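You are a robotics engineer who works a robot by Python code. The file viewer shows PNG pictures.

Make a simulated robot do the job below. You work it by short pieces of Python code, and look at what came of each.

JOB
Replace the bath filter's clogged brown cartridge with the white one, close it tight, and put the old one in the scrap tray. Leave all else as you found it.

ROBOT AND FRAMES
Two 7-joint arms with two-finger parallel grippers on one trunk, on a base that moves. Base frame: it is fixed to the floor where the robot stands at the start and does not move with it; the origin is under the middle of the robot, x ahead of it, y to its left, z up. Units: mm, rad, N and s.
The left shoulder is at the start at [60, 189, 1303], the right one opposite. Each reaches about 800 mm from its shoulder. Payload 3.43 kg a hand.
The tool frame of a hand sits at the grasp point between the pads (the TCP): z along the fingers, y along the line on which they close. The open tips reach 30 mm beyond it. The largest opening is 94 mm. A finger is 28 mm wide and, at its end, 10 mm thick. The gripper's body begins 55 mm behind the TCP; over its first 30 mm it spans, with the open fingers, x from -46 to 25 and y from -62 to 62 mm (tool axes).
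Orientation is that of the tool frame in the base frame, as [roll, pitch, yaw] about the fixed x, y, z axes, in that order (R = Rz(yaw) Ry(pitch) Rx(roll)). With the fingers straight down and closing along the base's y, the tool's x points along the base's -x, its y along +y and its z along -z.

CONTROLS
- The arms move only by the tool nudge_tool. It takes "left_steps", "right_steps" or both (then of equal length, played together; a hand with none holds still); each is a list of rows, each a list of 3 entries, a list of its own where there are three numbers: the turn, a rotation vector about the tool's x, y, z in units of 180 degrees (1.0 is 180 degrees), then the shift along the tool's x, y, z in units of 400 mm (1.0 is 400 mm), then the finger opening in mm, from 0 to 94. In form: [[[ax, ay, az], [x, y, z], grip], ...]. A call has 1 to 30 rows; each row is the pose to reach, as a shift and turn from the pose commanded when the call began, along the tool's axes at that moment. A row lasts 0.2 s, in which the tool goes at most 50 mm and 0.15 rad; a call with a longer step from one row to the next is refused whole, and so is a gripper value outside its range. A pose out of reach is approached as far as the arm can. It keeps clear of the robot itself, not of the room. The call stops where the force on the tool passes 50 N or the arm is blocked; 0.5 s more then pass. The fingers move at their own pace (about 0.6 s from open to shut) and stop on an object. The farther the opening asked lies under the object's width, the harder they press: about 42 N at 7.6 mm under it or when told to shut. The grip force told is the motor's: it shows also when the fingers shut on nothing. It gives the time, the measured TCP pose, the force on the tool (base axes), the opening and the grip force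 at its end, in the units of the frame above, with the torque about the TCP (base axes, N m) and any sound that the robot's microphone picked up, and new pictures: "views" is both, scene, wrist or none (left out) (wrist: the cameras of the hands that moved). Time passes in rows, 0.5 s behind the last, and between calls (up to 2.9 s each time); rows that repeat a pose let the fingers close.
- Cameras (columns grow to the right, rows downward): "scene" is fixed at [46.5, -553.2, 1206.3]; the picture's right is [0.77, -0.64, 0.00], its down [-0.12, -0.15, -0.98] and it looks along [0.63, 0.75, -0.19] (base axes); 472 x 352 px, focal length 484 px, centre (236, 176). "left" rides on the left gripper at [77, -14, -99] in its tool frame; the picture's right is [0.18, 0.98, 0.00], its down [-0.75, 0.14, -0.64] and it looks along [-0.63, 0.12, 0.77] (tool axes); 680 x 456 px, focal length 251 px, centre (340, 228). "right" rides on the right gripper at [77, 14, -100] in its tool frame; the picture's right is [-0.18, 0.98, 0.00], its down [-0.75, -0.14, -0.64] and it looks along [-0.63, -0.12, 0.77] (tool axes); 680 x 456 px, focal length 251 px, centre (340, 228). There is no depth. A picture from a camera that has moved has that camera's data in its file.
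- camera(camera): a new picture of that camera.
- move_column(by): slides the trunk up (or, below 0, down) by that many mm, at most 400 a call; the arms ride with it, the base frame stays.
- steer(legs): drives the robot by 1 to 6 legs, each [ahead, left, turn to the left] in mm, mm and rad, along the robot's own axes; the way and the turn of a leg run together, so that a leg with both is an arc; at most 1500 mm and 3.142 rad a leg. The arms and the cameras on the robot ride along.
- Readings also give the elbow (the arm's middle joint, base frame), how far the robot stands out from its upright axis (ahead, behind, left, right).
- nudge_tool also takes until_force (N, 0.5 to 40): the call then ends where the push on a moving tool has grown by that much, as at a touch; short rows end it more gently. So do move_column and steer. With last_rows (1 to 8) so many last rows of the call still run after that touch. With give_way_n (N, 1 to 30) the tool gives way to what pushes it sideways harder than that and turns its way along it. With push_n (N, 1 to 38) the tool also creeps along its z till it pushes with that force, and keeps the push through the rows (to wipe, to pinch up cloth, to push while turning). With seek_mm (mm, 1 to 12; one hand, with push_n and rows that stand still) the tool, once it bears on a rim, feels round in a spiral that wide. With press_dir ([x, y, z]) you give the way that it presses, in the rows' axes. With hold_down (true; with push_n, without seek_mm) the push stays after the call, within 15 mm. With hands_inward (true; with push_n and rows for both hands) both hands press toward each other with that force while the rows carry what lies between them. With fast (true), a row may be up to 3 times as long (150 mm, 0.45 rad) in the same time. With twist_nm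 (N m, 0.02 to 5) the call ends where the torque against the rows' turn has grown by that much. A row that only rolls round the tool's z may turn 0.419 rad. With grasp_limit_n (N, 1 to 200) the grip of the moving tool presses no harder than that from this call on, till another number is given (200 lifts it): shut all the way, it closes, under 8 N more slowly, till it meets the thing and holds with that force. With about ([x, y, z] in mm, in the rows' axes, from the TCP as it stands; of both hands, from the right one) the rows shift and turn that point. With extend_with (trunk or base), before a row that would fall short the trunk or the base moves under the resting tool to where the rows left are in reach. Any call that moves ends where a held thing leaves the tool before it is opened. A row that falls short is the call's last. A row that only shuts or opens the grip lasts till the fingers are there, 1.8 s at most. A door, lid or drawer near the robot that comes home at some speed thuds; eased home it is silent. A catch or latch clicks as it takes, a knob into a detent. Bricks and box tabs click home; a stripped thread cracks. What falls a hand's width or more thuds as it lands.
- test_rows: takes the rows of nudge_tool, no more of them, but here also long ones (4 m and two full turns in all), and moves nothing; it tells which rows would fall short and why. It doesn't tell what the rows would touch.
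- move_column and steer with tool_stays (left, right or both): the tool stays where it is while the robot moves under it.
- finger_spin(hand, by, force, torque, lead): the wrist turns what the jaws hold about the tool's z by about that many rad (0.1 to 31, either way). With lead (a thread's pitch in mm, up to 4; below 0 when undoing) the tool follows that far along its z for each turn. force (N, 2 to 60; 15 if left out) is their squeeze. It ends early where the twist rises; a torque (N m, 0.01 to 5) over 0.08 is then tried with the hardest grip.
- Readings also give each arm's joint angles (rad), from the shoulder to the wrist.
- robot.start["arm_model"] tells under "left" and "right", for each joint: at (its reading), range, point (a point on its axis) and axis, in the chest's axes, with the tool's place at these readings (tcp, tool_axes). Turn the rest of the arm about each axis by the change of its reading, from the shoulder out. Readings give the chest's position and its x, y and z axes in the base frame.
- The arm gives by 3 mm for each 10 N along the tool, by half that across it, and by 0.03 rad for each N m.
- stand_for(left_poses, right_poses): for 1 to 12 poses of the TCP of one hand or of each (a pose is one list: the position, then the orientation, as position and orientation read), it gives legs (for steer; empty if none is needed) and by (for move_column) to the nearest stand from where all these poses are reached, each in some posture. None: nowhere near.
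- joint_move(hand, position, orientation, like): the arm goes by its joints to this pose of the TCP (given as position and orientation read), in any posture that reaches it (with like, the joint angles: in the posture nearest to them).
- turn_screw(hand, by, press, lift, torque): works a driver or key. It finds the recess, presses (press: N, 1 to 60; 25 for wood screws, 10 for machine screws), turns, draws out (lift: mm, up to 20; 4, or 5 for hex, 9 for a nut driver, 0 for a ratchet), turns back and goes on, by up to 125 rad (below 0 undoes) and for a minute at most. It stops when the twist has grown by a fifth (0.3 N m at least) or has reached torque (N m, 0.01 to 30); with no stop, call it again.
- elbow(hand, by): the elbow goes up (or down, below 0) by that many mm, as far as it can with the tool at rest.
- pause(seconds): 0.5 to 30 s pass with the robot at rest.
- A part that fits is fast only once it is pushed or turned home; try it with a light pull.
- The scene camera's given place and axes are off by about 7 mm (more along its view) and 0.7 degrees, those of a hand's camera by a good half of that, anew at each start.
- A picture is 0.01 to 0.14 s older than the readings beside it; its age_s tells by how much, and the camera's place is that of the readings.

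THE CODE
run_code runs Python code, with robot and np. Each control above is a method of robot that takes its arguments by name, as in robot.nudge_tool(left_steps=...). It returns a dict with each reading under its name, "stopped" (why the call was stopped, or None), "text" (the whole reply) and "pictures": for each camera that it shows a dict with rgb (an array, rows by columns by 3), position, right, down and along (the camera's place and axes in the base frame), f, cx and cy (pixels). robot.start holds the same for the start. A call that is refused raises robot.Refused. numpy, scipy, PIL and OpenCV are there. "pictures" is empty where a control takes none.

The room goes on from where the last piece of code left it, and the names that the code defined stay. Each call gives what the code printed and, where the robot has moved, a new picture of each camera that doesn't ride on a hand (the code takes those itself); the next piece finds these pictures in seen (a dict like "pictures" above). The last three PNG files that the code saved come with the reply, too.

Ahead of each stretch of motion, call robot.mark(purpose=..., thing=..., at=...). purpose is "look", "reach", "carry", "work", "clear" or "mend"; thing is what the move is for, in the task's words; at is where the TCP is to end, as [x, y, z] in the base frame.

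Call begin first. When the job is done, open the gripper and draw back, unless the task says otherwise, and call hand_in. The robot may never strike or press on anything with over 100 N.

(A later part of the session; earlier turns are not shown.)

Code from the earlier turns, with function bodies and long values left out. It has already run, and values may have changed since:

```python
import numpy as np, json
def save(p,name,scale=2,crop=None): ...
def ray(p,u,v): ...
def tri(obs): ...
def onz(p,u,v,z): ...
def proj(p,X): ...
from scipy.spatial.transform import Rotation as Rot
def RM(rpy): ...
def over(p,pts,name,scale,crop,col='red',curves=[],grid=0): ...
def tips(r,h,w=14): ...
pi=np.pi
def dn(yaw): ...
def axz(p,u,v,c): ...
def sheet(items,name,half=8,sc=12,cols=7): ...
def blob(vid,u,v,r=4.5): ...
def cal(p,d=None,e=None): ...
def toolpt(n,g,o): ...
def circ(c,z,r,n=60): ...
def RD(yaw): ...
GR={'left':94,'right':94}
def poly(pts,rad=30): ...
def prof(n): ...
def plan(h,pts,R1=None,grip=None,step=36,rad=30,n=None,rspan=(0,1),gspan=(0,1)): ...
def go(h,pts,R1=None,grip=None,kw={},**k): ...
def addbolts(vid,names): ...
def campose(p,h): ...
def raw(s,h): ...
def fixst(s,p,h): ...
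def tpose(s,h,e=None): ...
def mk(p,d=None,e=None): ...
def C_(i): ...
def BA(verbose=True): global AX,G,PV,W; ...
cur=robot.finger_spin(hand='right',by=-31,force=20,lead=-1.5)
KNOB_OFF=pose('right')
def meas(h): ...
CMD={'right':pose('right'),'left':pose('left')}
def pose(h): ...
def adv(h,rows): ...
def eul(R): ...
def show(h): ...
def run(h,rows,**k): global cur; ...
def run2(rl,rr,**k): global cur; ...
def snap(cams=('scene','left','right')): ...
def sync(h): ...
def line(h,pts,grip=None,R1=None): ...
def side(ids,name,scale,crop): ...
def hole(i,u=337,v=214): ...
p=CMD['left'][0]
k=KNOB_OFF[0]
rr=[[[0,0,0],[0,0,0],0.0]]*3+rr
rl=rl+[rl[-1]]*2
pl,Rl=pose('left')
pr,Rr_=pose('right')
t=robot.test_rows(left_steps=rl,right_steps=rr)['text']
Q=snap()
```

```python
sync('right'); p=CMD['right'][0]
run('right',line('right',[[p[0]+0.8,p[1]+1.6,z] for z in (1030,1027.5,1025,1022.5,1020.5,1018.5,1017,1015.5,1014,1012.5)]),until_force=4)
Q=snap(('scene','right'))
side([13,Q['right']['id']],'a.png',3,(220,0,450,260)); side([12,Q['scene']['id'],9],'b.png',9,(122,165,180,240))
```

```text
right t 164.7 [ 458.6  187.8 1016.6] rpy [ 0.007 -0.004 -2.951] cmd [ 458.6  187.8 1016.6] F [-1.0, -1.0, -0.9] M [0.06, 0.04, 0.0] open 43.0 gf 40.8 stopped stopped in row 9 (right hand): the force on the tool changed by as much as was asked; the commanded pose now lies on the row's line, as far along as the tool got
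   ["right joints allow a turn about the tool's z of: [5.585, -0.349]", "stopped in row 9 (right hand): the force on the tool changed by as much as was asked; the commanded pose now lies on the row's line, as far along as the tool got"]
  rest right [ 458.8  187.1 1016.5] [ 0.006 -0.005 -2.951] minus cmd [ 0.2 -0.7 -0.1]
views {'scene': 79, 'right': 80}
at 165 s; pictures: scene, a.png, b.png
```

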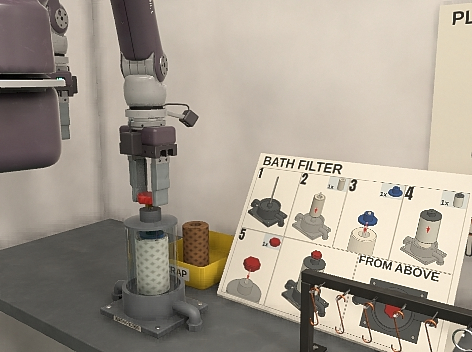

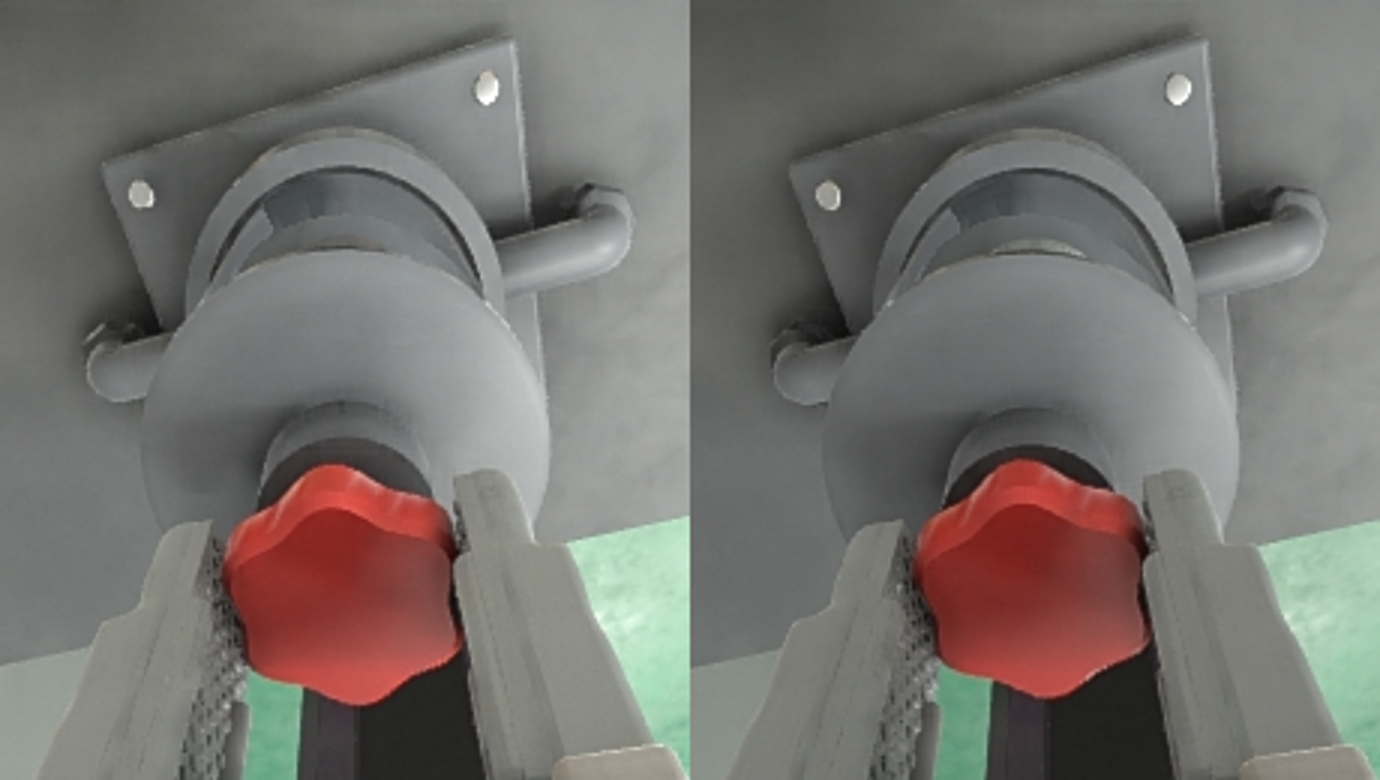

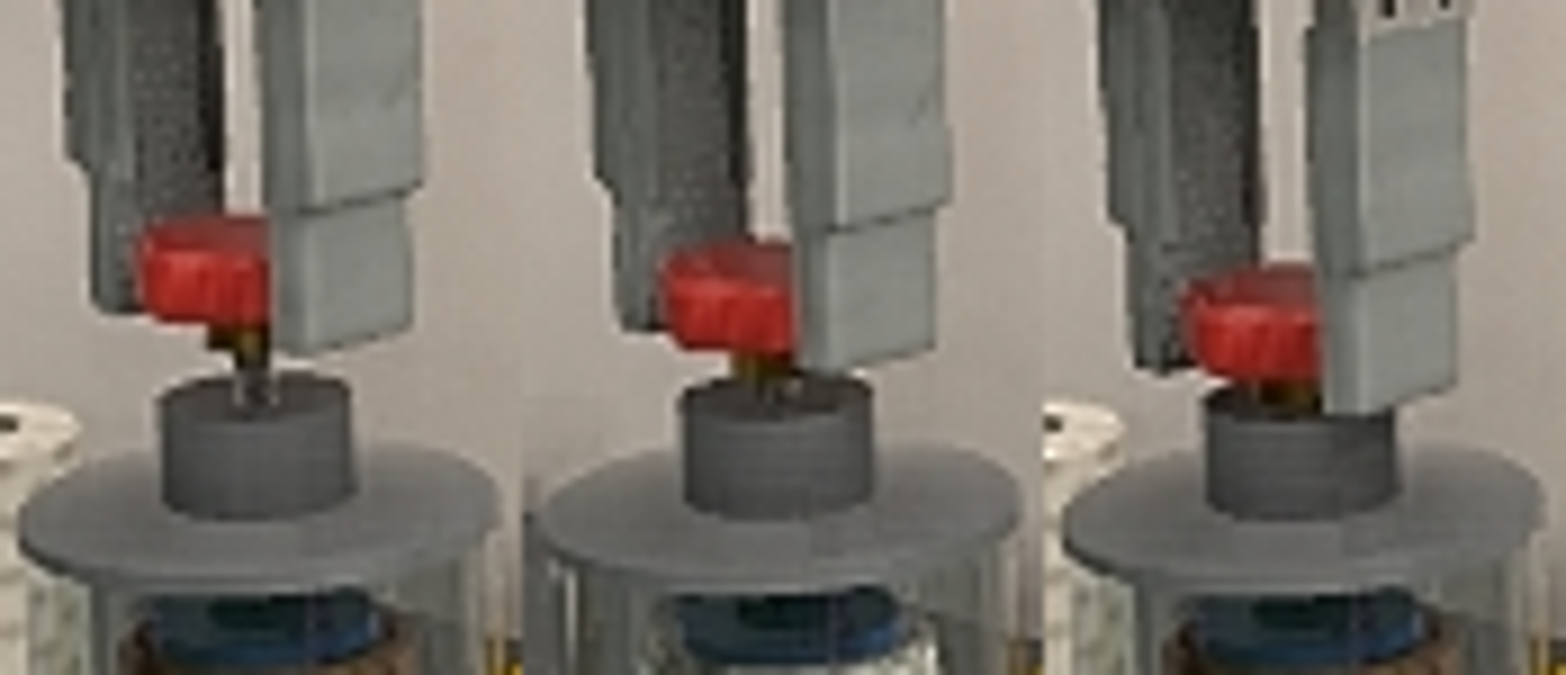

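```python
def spin_rows(a,n,dz=0,grip=0.0):
    return [[[0,0,float(a*t/pi)],[0,0,float(dz*t/400)],float(grip)] for t in prof(n)]
sync('right')
robot.mark(purpose='work',thing="bath filter's red knob",at=[458.6,187.2,1011])
rows=spin_rows(5.24,20)
print(robot.test_rows(right_steps=rows)['text'])
run('right',rows,push_n=5,twist_nm=0.4,grasp_limit_n=20)
Q=snap(('scene','right'))
side([80,Q['right']['id']],'a.png',3,(220,0,450,260)); side([79,Q['scene']['id'],9],'b.png',9,(122,165,180,240))
```

```text
every row is in reach
right t 169.0 [ 459.2  187.7 1014.6] rpy [-0.005 -0.014 -1.906] cmd [ 458.8  187.1 1016.5] F [-1.8, -2.6, 2.3] M [0.13, 0.21, 0.04] open 43.2 gf 22.2 stopped None
   ["right joints allow a turn about the tool's z of: [0.349, -5.585]"]
  rest right [ 458.9  187.6 1014.7] [-0.004 -0.013 -1.906] minus cmd [ 0.1  0.5 -1.8]
views {'scene': 81, 'right': 82}
at 169 s; pictures: scene, a.png, b.png
```

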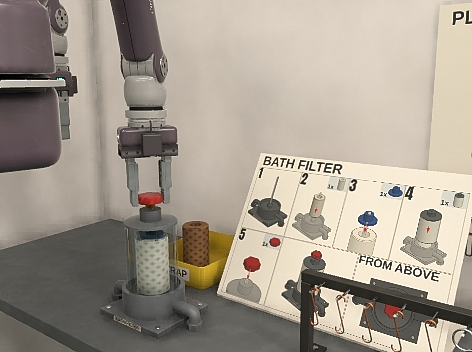

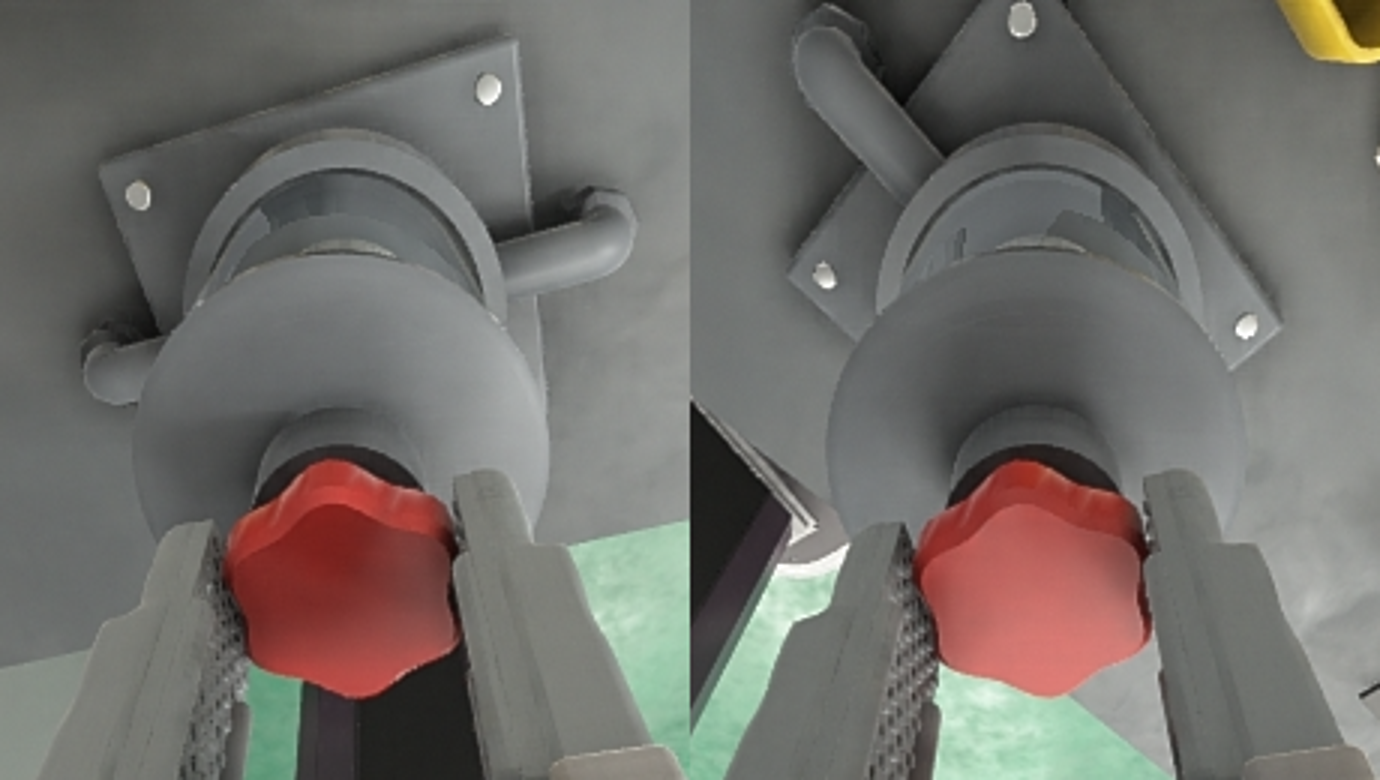

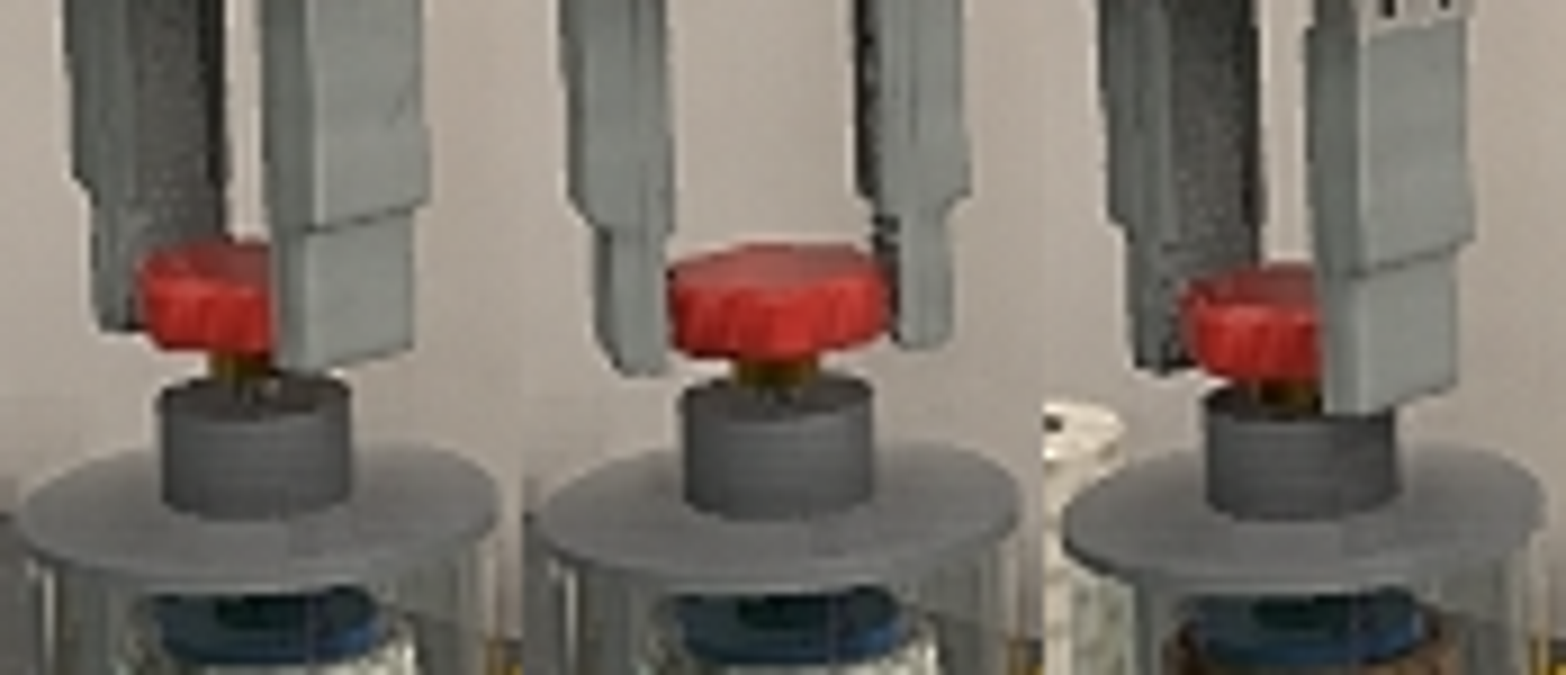

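```python
A=5.236
def back(a=A,R1=None,pos=None,limit=20):
    p=CMD['right'][0] if pos is None else pos
    if R1 is not None:
        run('right',line('right',[p],grip=55,R1=R1)); rows=[]
    else: rows=[[[0,0,0],[0,0,0],55.0]]
    n=2
    while np.diff(np.r_[0,prof(n)]).max()*a>0.41: n+=1
    rows+=spin_rows(-a,n,0,55.0); rows+=[[rows[-1][0],rows[-1][1],0.0]]
    run('right',rows,grasp_limit_n=limit)
sync('right'); ids=[81]
for i in range(3):
    if i==0: back(R1=Rot.from_rotvec([0,0.007,0]).as_matrix()@CMD['right'][1],pos=CMD['right'][0]+[-0.3,-0.4,0])
    else: back()
    if cur['stopped']: break
    run('right',spin_rows(A,17,1.04),twist_nm=0.3)
    Q=snap(('scene','right')); ids.append(Q['scene']['id'])
    if cur['stopped'] or np.linalg.norm(cur['right_ft_force'])>15: break
side([82,Q['right']['id']],'a.png',3,(220,0,450,260)); side(ids+[0],'b.png',7,(128,180,172,230))
```

```text
right t 169.8 [ 459.1  187.5 1013.2] rpy [-0.007 -0.014 -1.906] cmd [ 458.6  187.2 1014.7] F [-0.7, 0.4, -0.4] M [-0.02, 0.0, 0.02] open 55.2 gf 0.0 stopped None
   ["right joints allow a turn about the tool's z of: [0.349, -5.585]"]
right t 175.0 [ 459.2  187.  1014.8] rpy [ 0.008 -0.013 -2.957] cmd [ 458.6  187.2 1014.7] F [-2.1, -2.6, 0.3] M [0.02, -0.01, -0.03] open 43.5 gf 20.3 stopped None
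   ["right joints allow a turn about the tool's z of: [5.585, -0.349]"]
right t 178.8 [ 458.5  187.1 1012.7] rpy [-0.009 -0.011 -1.916] cmd [ 458.6  187.1 1013.6] F [0.3, -5.2, -0.4] M [-0.04, 0.0, 0.04] open 43.5 gf 20.3 stopped None
   ["right joints allow a turn about the tool's z of: [0.349, -5.585]"]
  rest right [ 459.3  186.7 1013.5] [-0.008 -0.013 -1.915] minus cmd [ 0.7 -0.4 -0.2]
views {'scene': 83, 'right': 84}
right t 184.8 [ 458.6  188.2 1012.9] rpy [ 0.009 -0.009 -2.957] cmd [ 458.6  187.1 1013.6] F [1.1, -2.4, 0.1] M [0.01, -0.06, 0.01] open 43.5 gf 19.7 stopped None
   ["right joints allow a turn about the tool's z of: [5.585, -0.349]"]
right t 188.5 [ 458.6  188.  1011.3] rpy [-0.009 -0.012 -1.912] cmd [ 458.6  187.1 1012.6] F [0.9, -3.5, -0.5] M [0.05, -0.01, 0.08] open 43.4 gf 20.7 stopped None
   ["right joints allow a turn about the tool's z of: [0.349, -5.585]"]
  rest right [ 459.4  188.1 1011.2] [-0.008 -0.013 -1.913] minus cmd [ 0.8  1.  -1.4]
views {'scene': 85, 'right': 86}
right t 193.7 [ 458.6  187.9 1011.7] rpy [ 0.007 -0.009 -2.962] cmd [ 458.6  187.1 1012.6] F [-0.3, 1.5, 3.2] M [0.08, -0.02, 0.0] open 43.4 gf 20.6 stopped None
   ["right joints allow a turn about the tool's z of: [5.585, -0.349]"]
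right t 197.4 [ 457.3  187.1 1010.9] rpy [-0.011 -0.011 -1.912] cmd [ 458.6  187.1 1011.6] F [2.6, -3.1, 0.3] M [0.04, 0.01, 0.03] open 43.4 gf 20.0 stopped None
   ["right joints allow a turn about the tool's z of: [0.349, -5.585]"]
  rest right [ 458.6  187.6 1010.9] [-0.01  -0.011 -1.912] minus cmd [-0.   0.4 -0.7]
views {'scene': 87, 'right': 88}
at 197 s; pictures: scene, a.png, b.png
```

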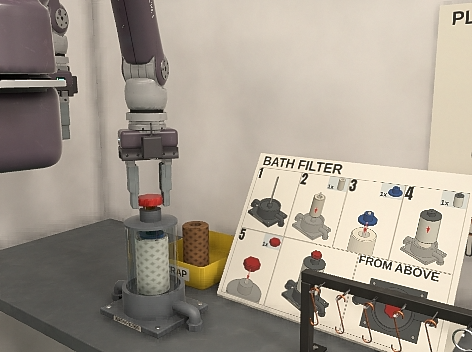

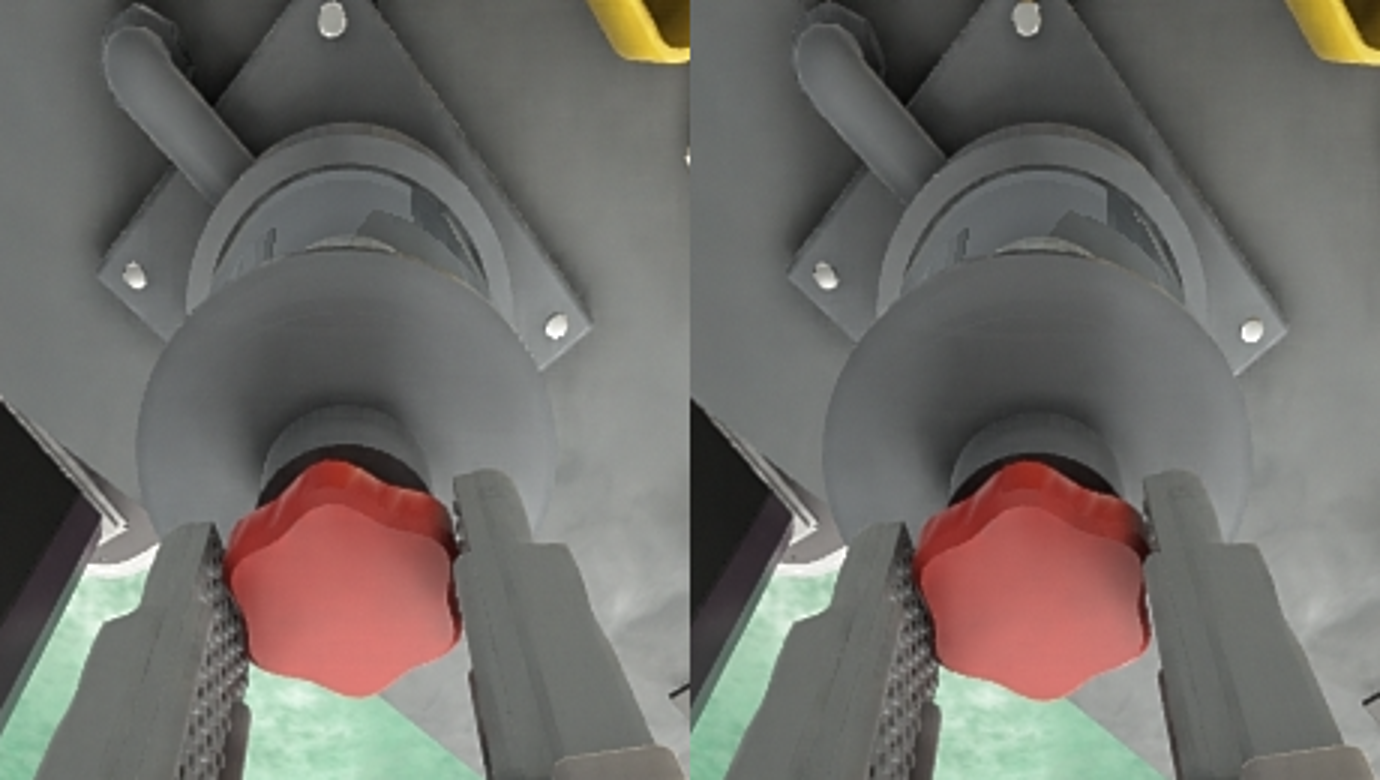

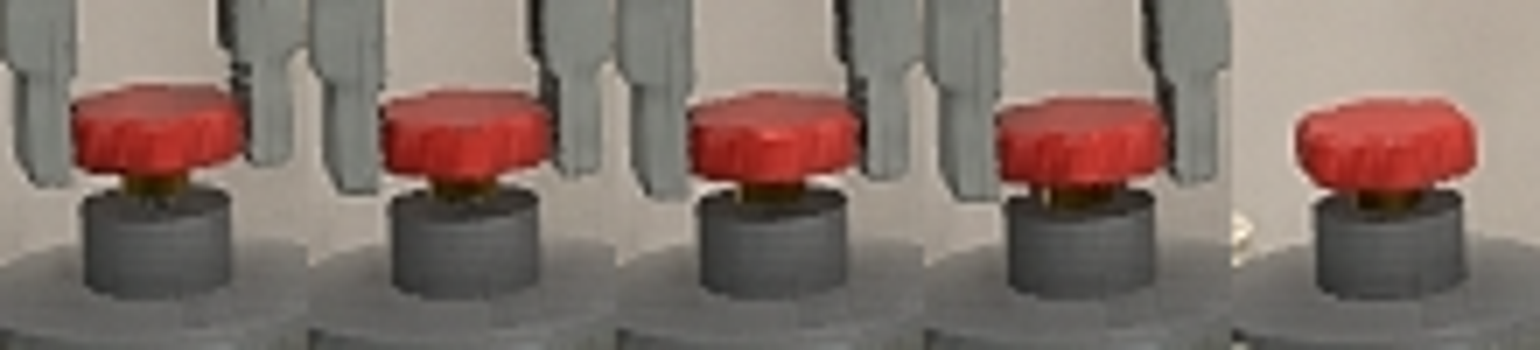

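```python
back()
run('right',spin_rows(A,30,1.04),twist_nm=0.3)
Q=snap(('scene','right'))
side([88,Q['right']['id']],'a.png',3,(220,0,450,260)); side([87,Q['scene']['id'],0],'b.png',10,(128,180,172,230))
```

```text
right t 202.6 [ 457.4  187.2 1011.1] rpy [ 0.01  -0.01  -2.958] cmd [ 458.6  187.1 1011.6] F [1.0, -2.8, 0.2] M [0.07, -0.04, 0.03] open 43.3 gf 20.5 stopped None
   ["right joints allow a turn about the tool's z of: [5.585, -0.349]"]
right t 208.3 [ 457.7  187.7 1010.1] rpy [-0.012 -0.006 -1.175] cmd [ 457.7  187.7 1010.1] F [-1.6, 0.0, 0.1] M [-0.03, -0.02, -0.26] open 43.1 gf 19.4 stopped stopped in row 26 (right hand): the torque grew by the amount asked; the commanded pose is now the measured one
   ["right joints allow a turn about the tool's z of: [1.047, -4.887]", 'stopped in row 26 (right hand): the torque grew by the amount asked; the commanded pose is now the measured one']
  rest right [ 458.8  188.  1009.8] [-0.011 -0.006 -1.175] minus cmd [ 1.1  0.3 -0.3]
views {'scene': 89, 'right': 90}
at 208 s; pictures: scene, a.png, b.png
```

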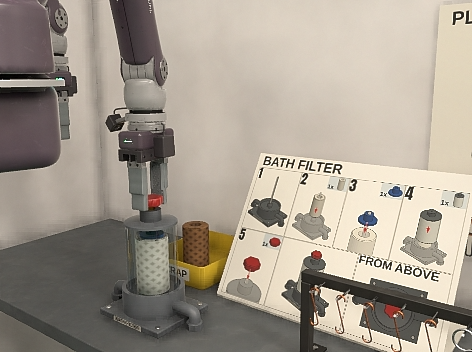

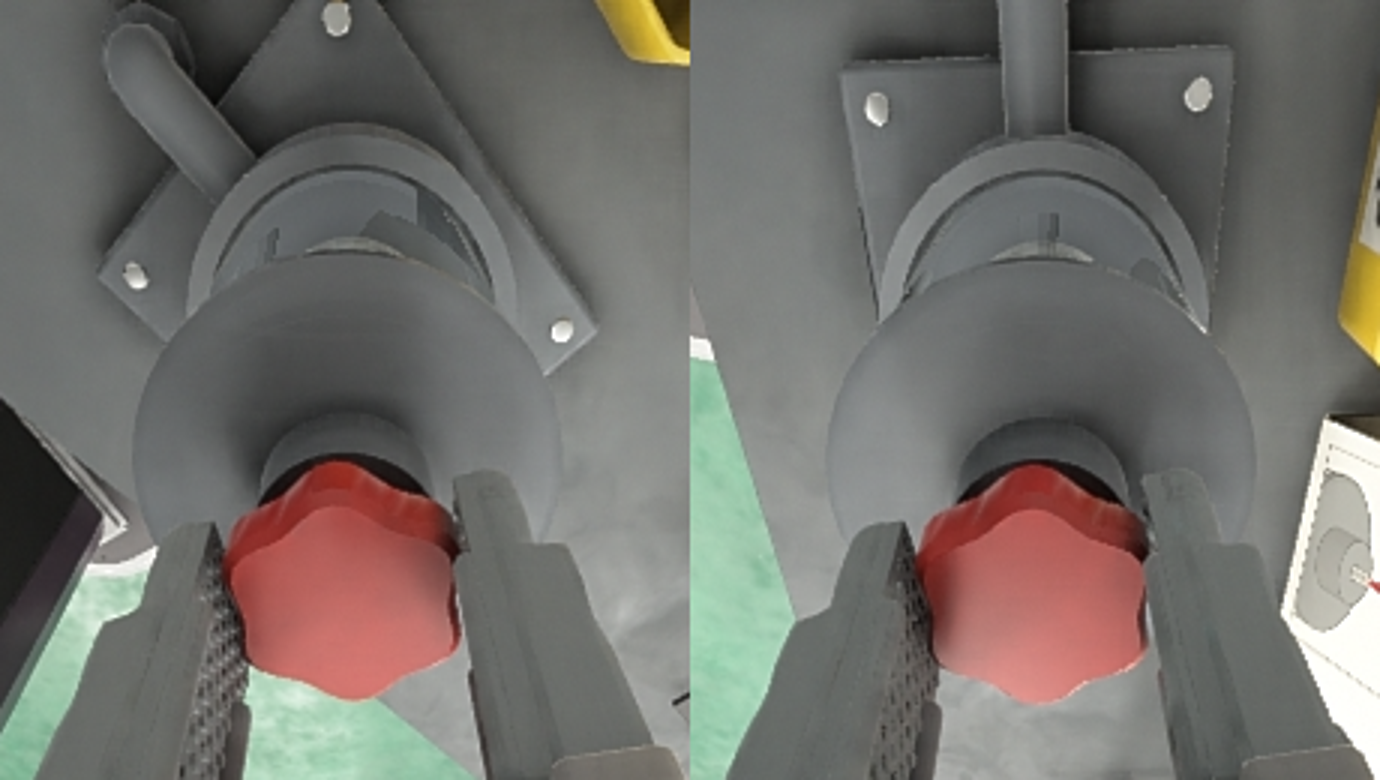

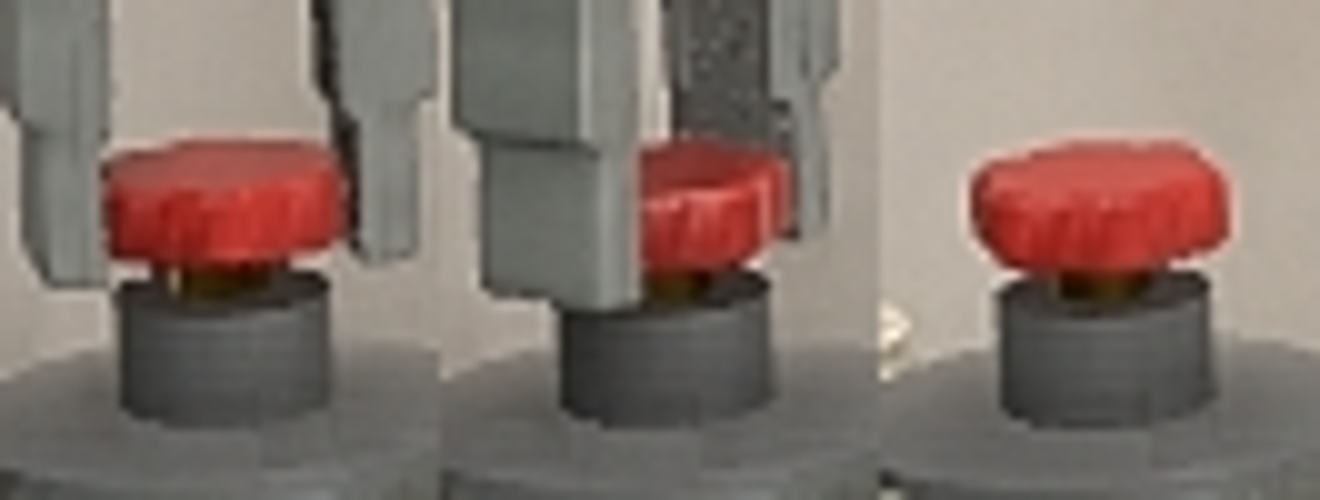

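```python
sync('right')
for i in range(6):
    rows=([[[0,0,0],[0,0,0],0.0]] if i==0 else [])+[[[0,0,0.025/pi],[0,0,0],0.0],[[0,0,0.05/pi],[0,0,0],0.0]]
    run('right',rows,twist_nm=1.7,grasp_limit_n=200)
    if cur['stopped'] or cur['right_moment'][2]>0.6: break
Q=snap(('scene','right'))
side([90,Q['right']['id']],'a.png',6,(280,130,395,250))
```

```text
right t 209.2 [ 457.6  187.7 1010.1] rpy [-0.011 -0.004 -1.191] cmd [ 458.8  188.  1009.8] F [-0.8, 1.9, 2.1] M [0.04, 0.37, 0.45] open 42.3 gf 40.5 stopped None
   ["right joints allow a turn about the tool's z of: [1.047, -4.887]"]
right t 209.8 [ 457.6  187.7 1010.1] rpy [-0.009 -0.004 -1.242] cmd [ 458.8  188.  1009.8] F [-0.2, 0.9, -0.2] M [0.19, -0.59, 0.58] open 42.3 gf 40.4 stopped None
   ["right joints allow a turn about the tool's z of: [1.047, -4.887]"]
right t 210.4 [ 457.7  187.6 1010. ] rpy [-0.008 -0.003 -1.29 ] cmd [ 458.8  188.  1009.8] F [-1.4, 2.4, 0.1] M [0.17, -0.23, 0.63] open 42.3 gf 40.2 stopped None
   ["right joints allow a turn about the tool's z of: [0.873, -4.887]"]
  rest right [ 458.3  188.1 1009.7] [-0.008 -0.004 -1.29 ] minus cmd [-0.5  0.1 -0.1]
views {'scene': 91, 'right': 92}
at 210 s; pictures: scene, a.png
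```

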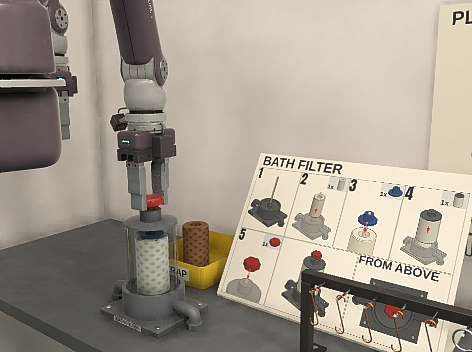

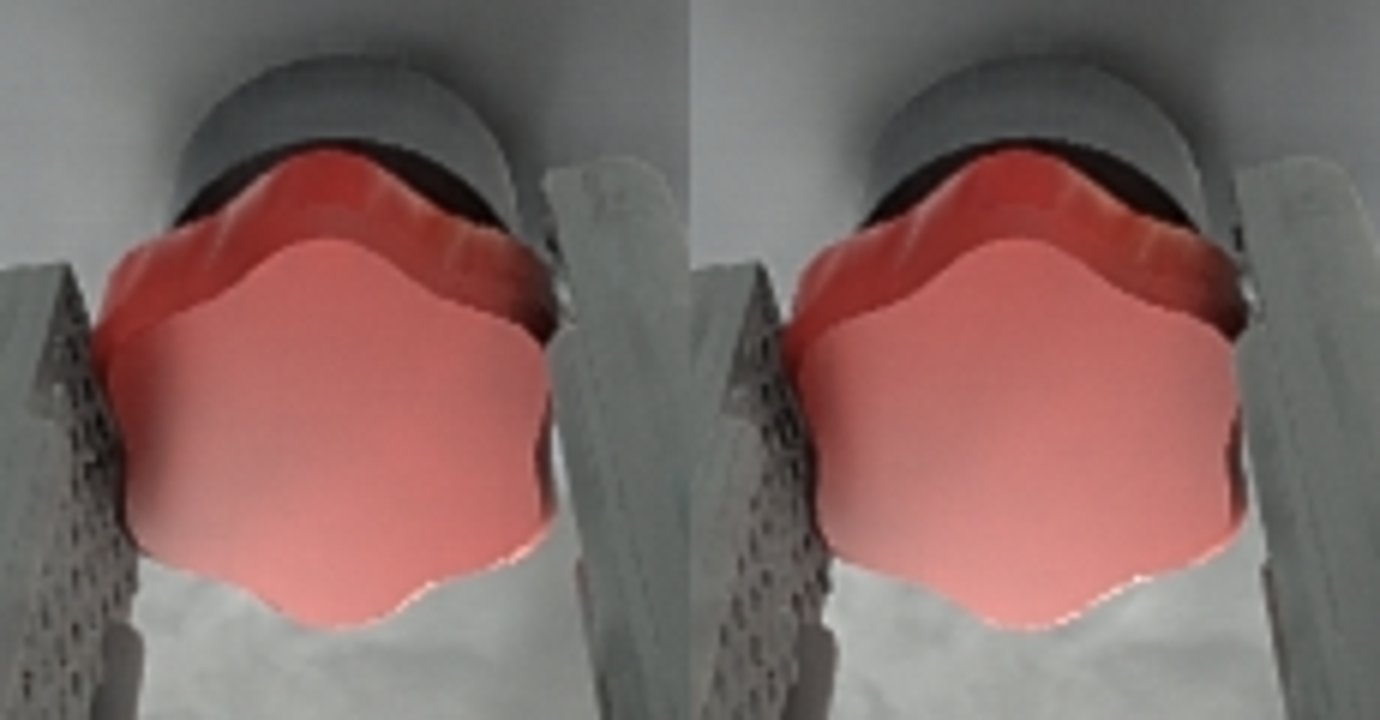

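```python
run('right',[[[0,0,a/pi],[0,0,0],0.0] for a in (0.04,0.09,0.14,0.19,0.24,0.28,0.30)],twist_nm=0.9)
Q=snap(('scene','right'))
side([92,Q['right']['id']],'a.png',6,(280,130,395,250))
```

```text
right t 212.1 [ 457.9  187.6 1010.1] rpy [-0.007 -0.004 -1.588] cmd [ 458.8  188.  1009.8] F [-0.8, -0.2, 0.8] M [0.03, -0.04, 0.91] open 42.9 gf 41.7 stopped None
   ["right joints allow a turn about the tool's z of: [0.698, -5.236]"]
  rest right [ 459.   187.7 1009.7] [-0.007 -0.005 -1.587] minus cmd [ 0.2 -0.2 -0. ]
views {'scene': 93, 'right': 94}
at 212 s; pictures: scene, a.png
```

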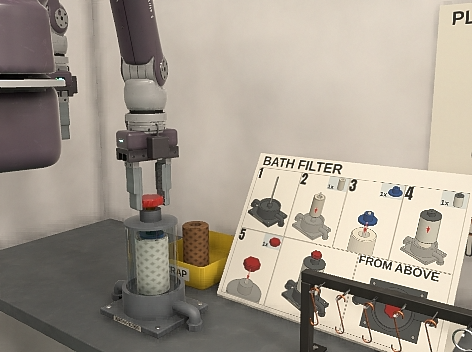

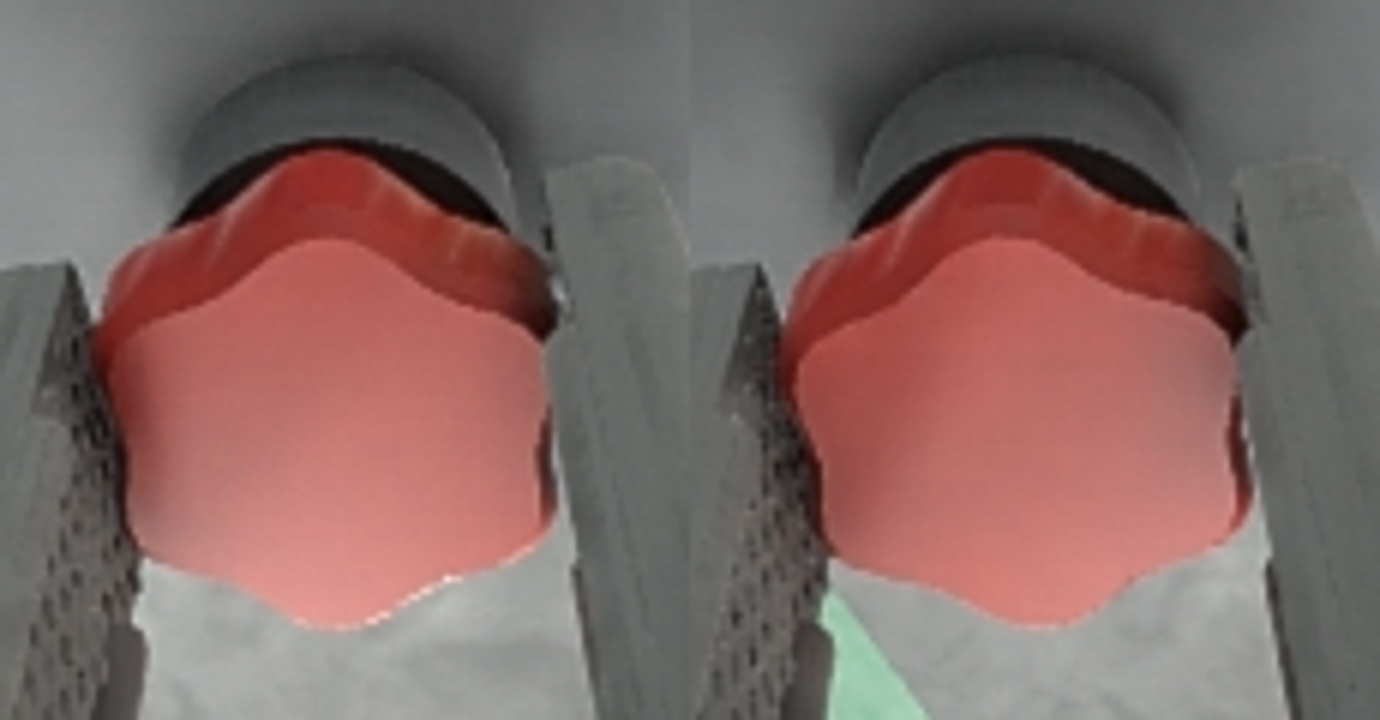

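```python
run('right',[[[0,0,a/pi],[0,0,0],0.0] for a in (0.04,0.09,0.14,0.18,0.20)],twist_nm=0.6)
Q=snap(('scene','right'))
side([94,Q['right']['id']],'a.png',6,(280,130,395,250))
```

```text
right t 213.3 [ 458.1  187.6 1009.8] rpy [-0.005 -0.008 -1.794] cmd [ 458.8  188.  1009.8] F [0.3, 1.2, -0.2] M [0.03, -0.07, 0.54] open 42.9 gf 42.1 stopped None
   ["right joints allow a turn about the tool's z of: [0.349, -5.411]"]
  rest right [ 458.4  187.  1009.4] [-0.005 -0.007 -1.794] minus cmd [-0.4 -0.9 -0.4]
views {'scene': 95, 'right': 96}
at 213 s; pictures: scene, a.png
```

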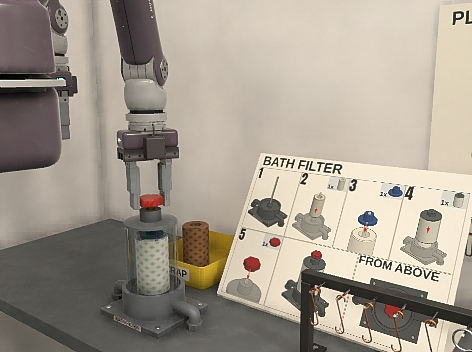

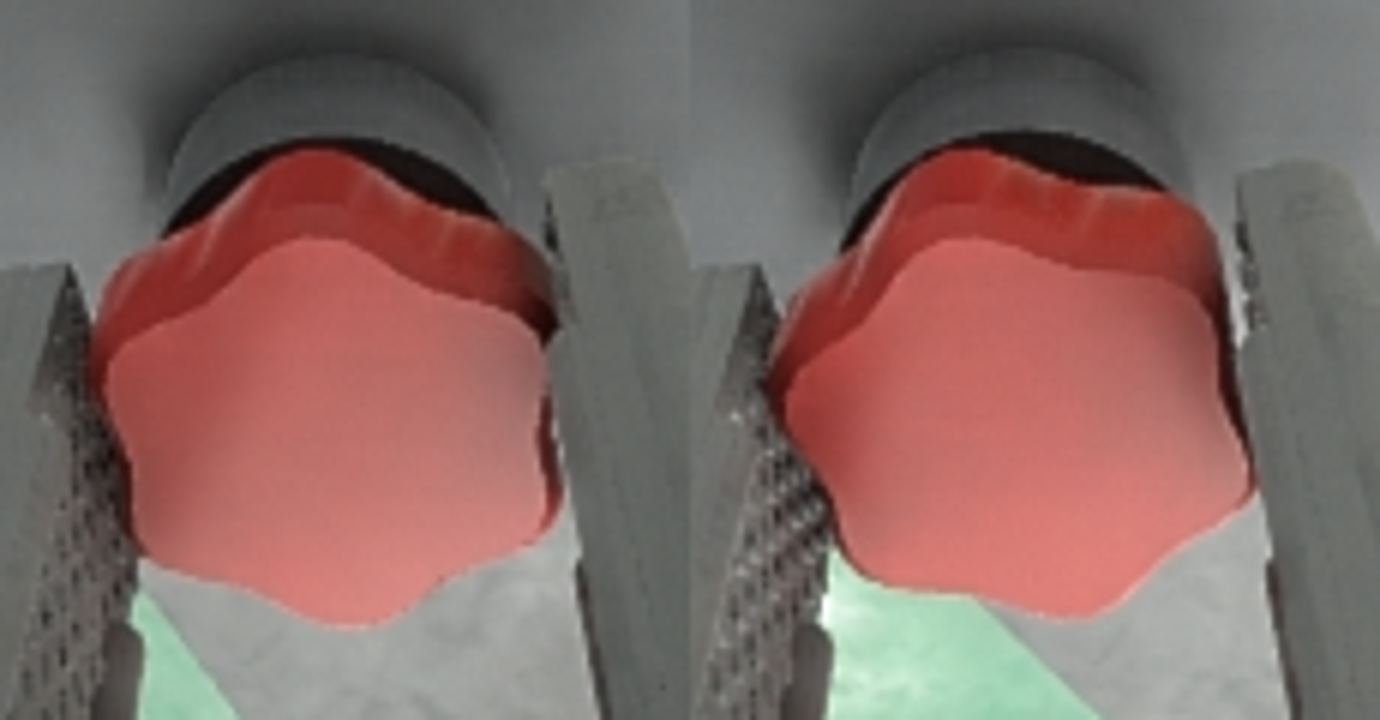

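```python
sync('right'); p=CMD['right'][0]
robot.mark(purpose='clear',thing="bath filter's red knob",at=[410,70,1140])
rows=line('right',[p],grip=70); GR['right']=70
rows+=plan('right',[[p[0],p[1],1095],[410,70,1140]],None,70,rad=45)
t=robot.test_rows(right_steps=rows)['text']; print(t); assert 'every row' in t
run('right',rows)
Q=snap()
side([0,Q['scene']['id']],'a.png',5,(90,180,240,345)); save(Q['left'],'b.png',2); save(Q['right'],'c.png',2)
```

```text
every row is in reach
right t 215.9 [ 408.    71.1 1140.6] rpy [-0.007 -0.006 -1.812] cmd [ 410.   70. 1140.] F [0.5, 0.5, -0.4] M [0.02, 0.01, 0.02] open 70.0 gf 0.0 stopped None
   ["right joints allow a turn about the tool's z of: [0.698, -5.236]"]
  rest left [ 399.3  458.5 1111.7] [-0.001  0.    -0.001] minus cmd [-0.7 -1.5  1.7]
  rest right [ 407.8   71.1 1140.5] [-0.006 -0.007 -1.811] minus cmd [-2.2  1.1  0.5]
views {'scene': 97, 'left': 98, 'right': 99}
at 216 s; pictures: scene, a.png, b.png, c.png
```

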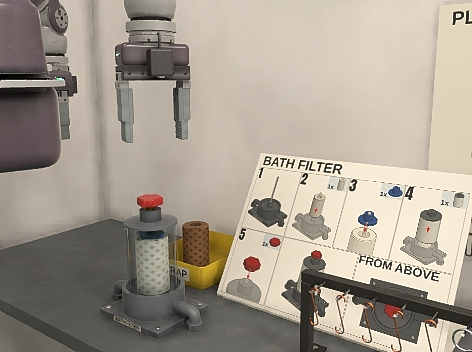

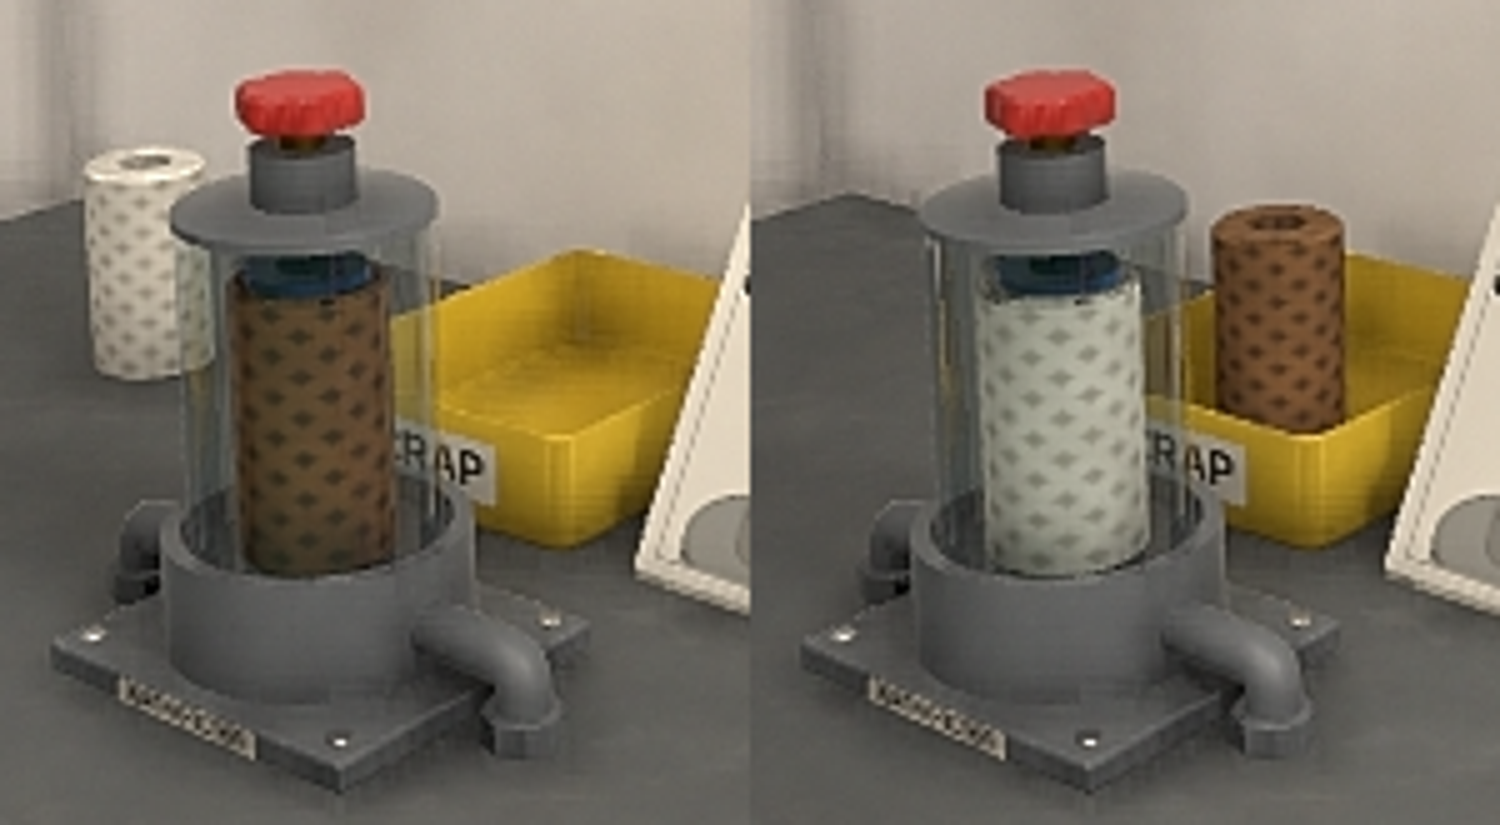

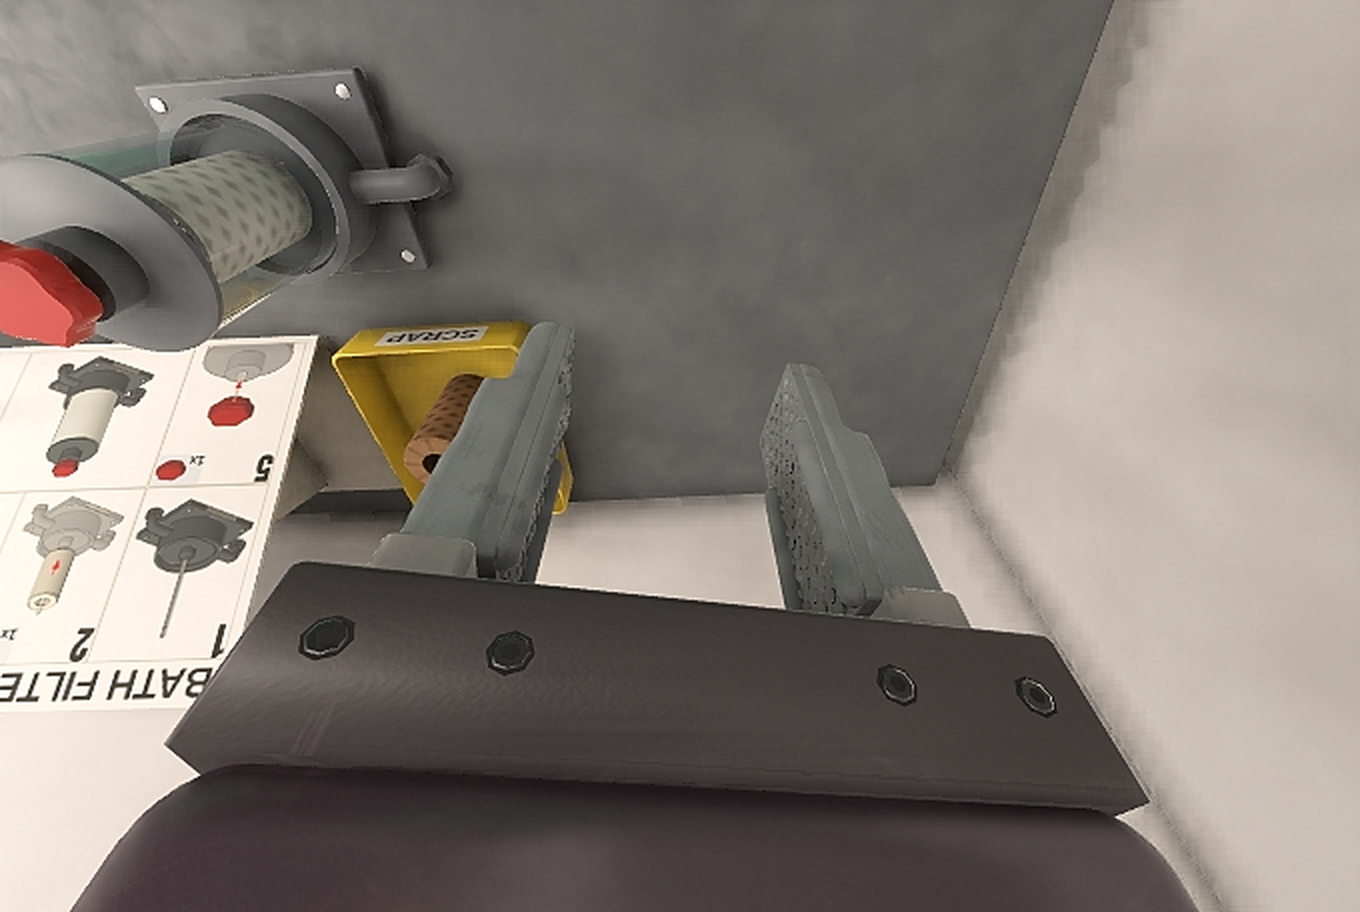

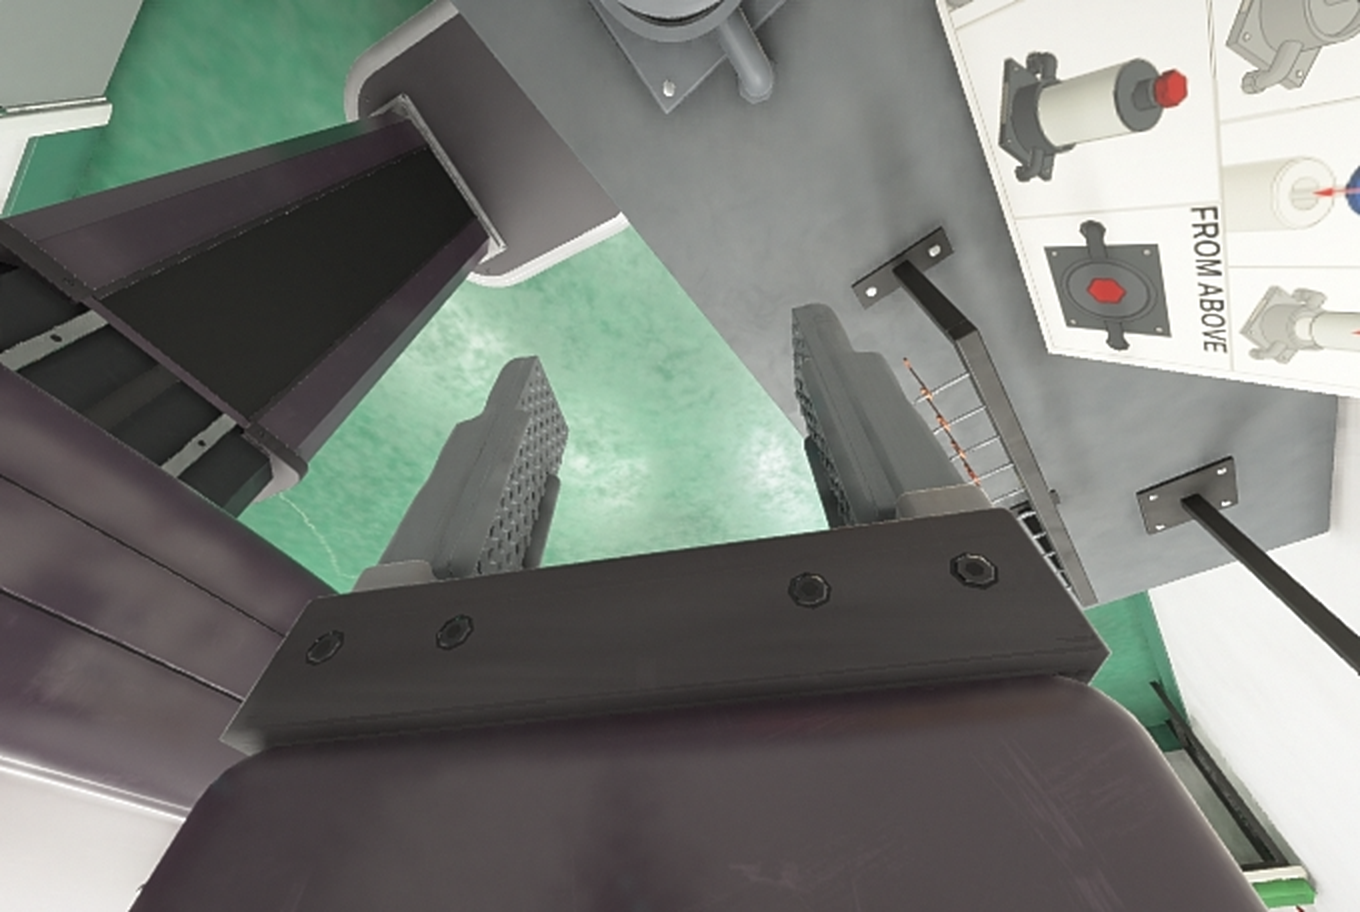

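Request:
hand_in()

```text
Handed in.
```

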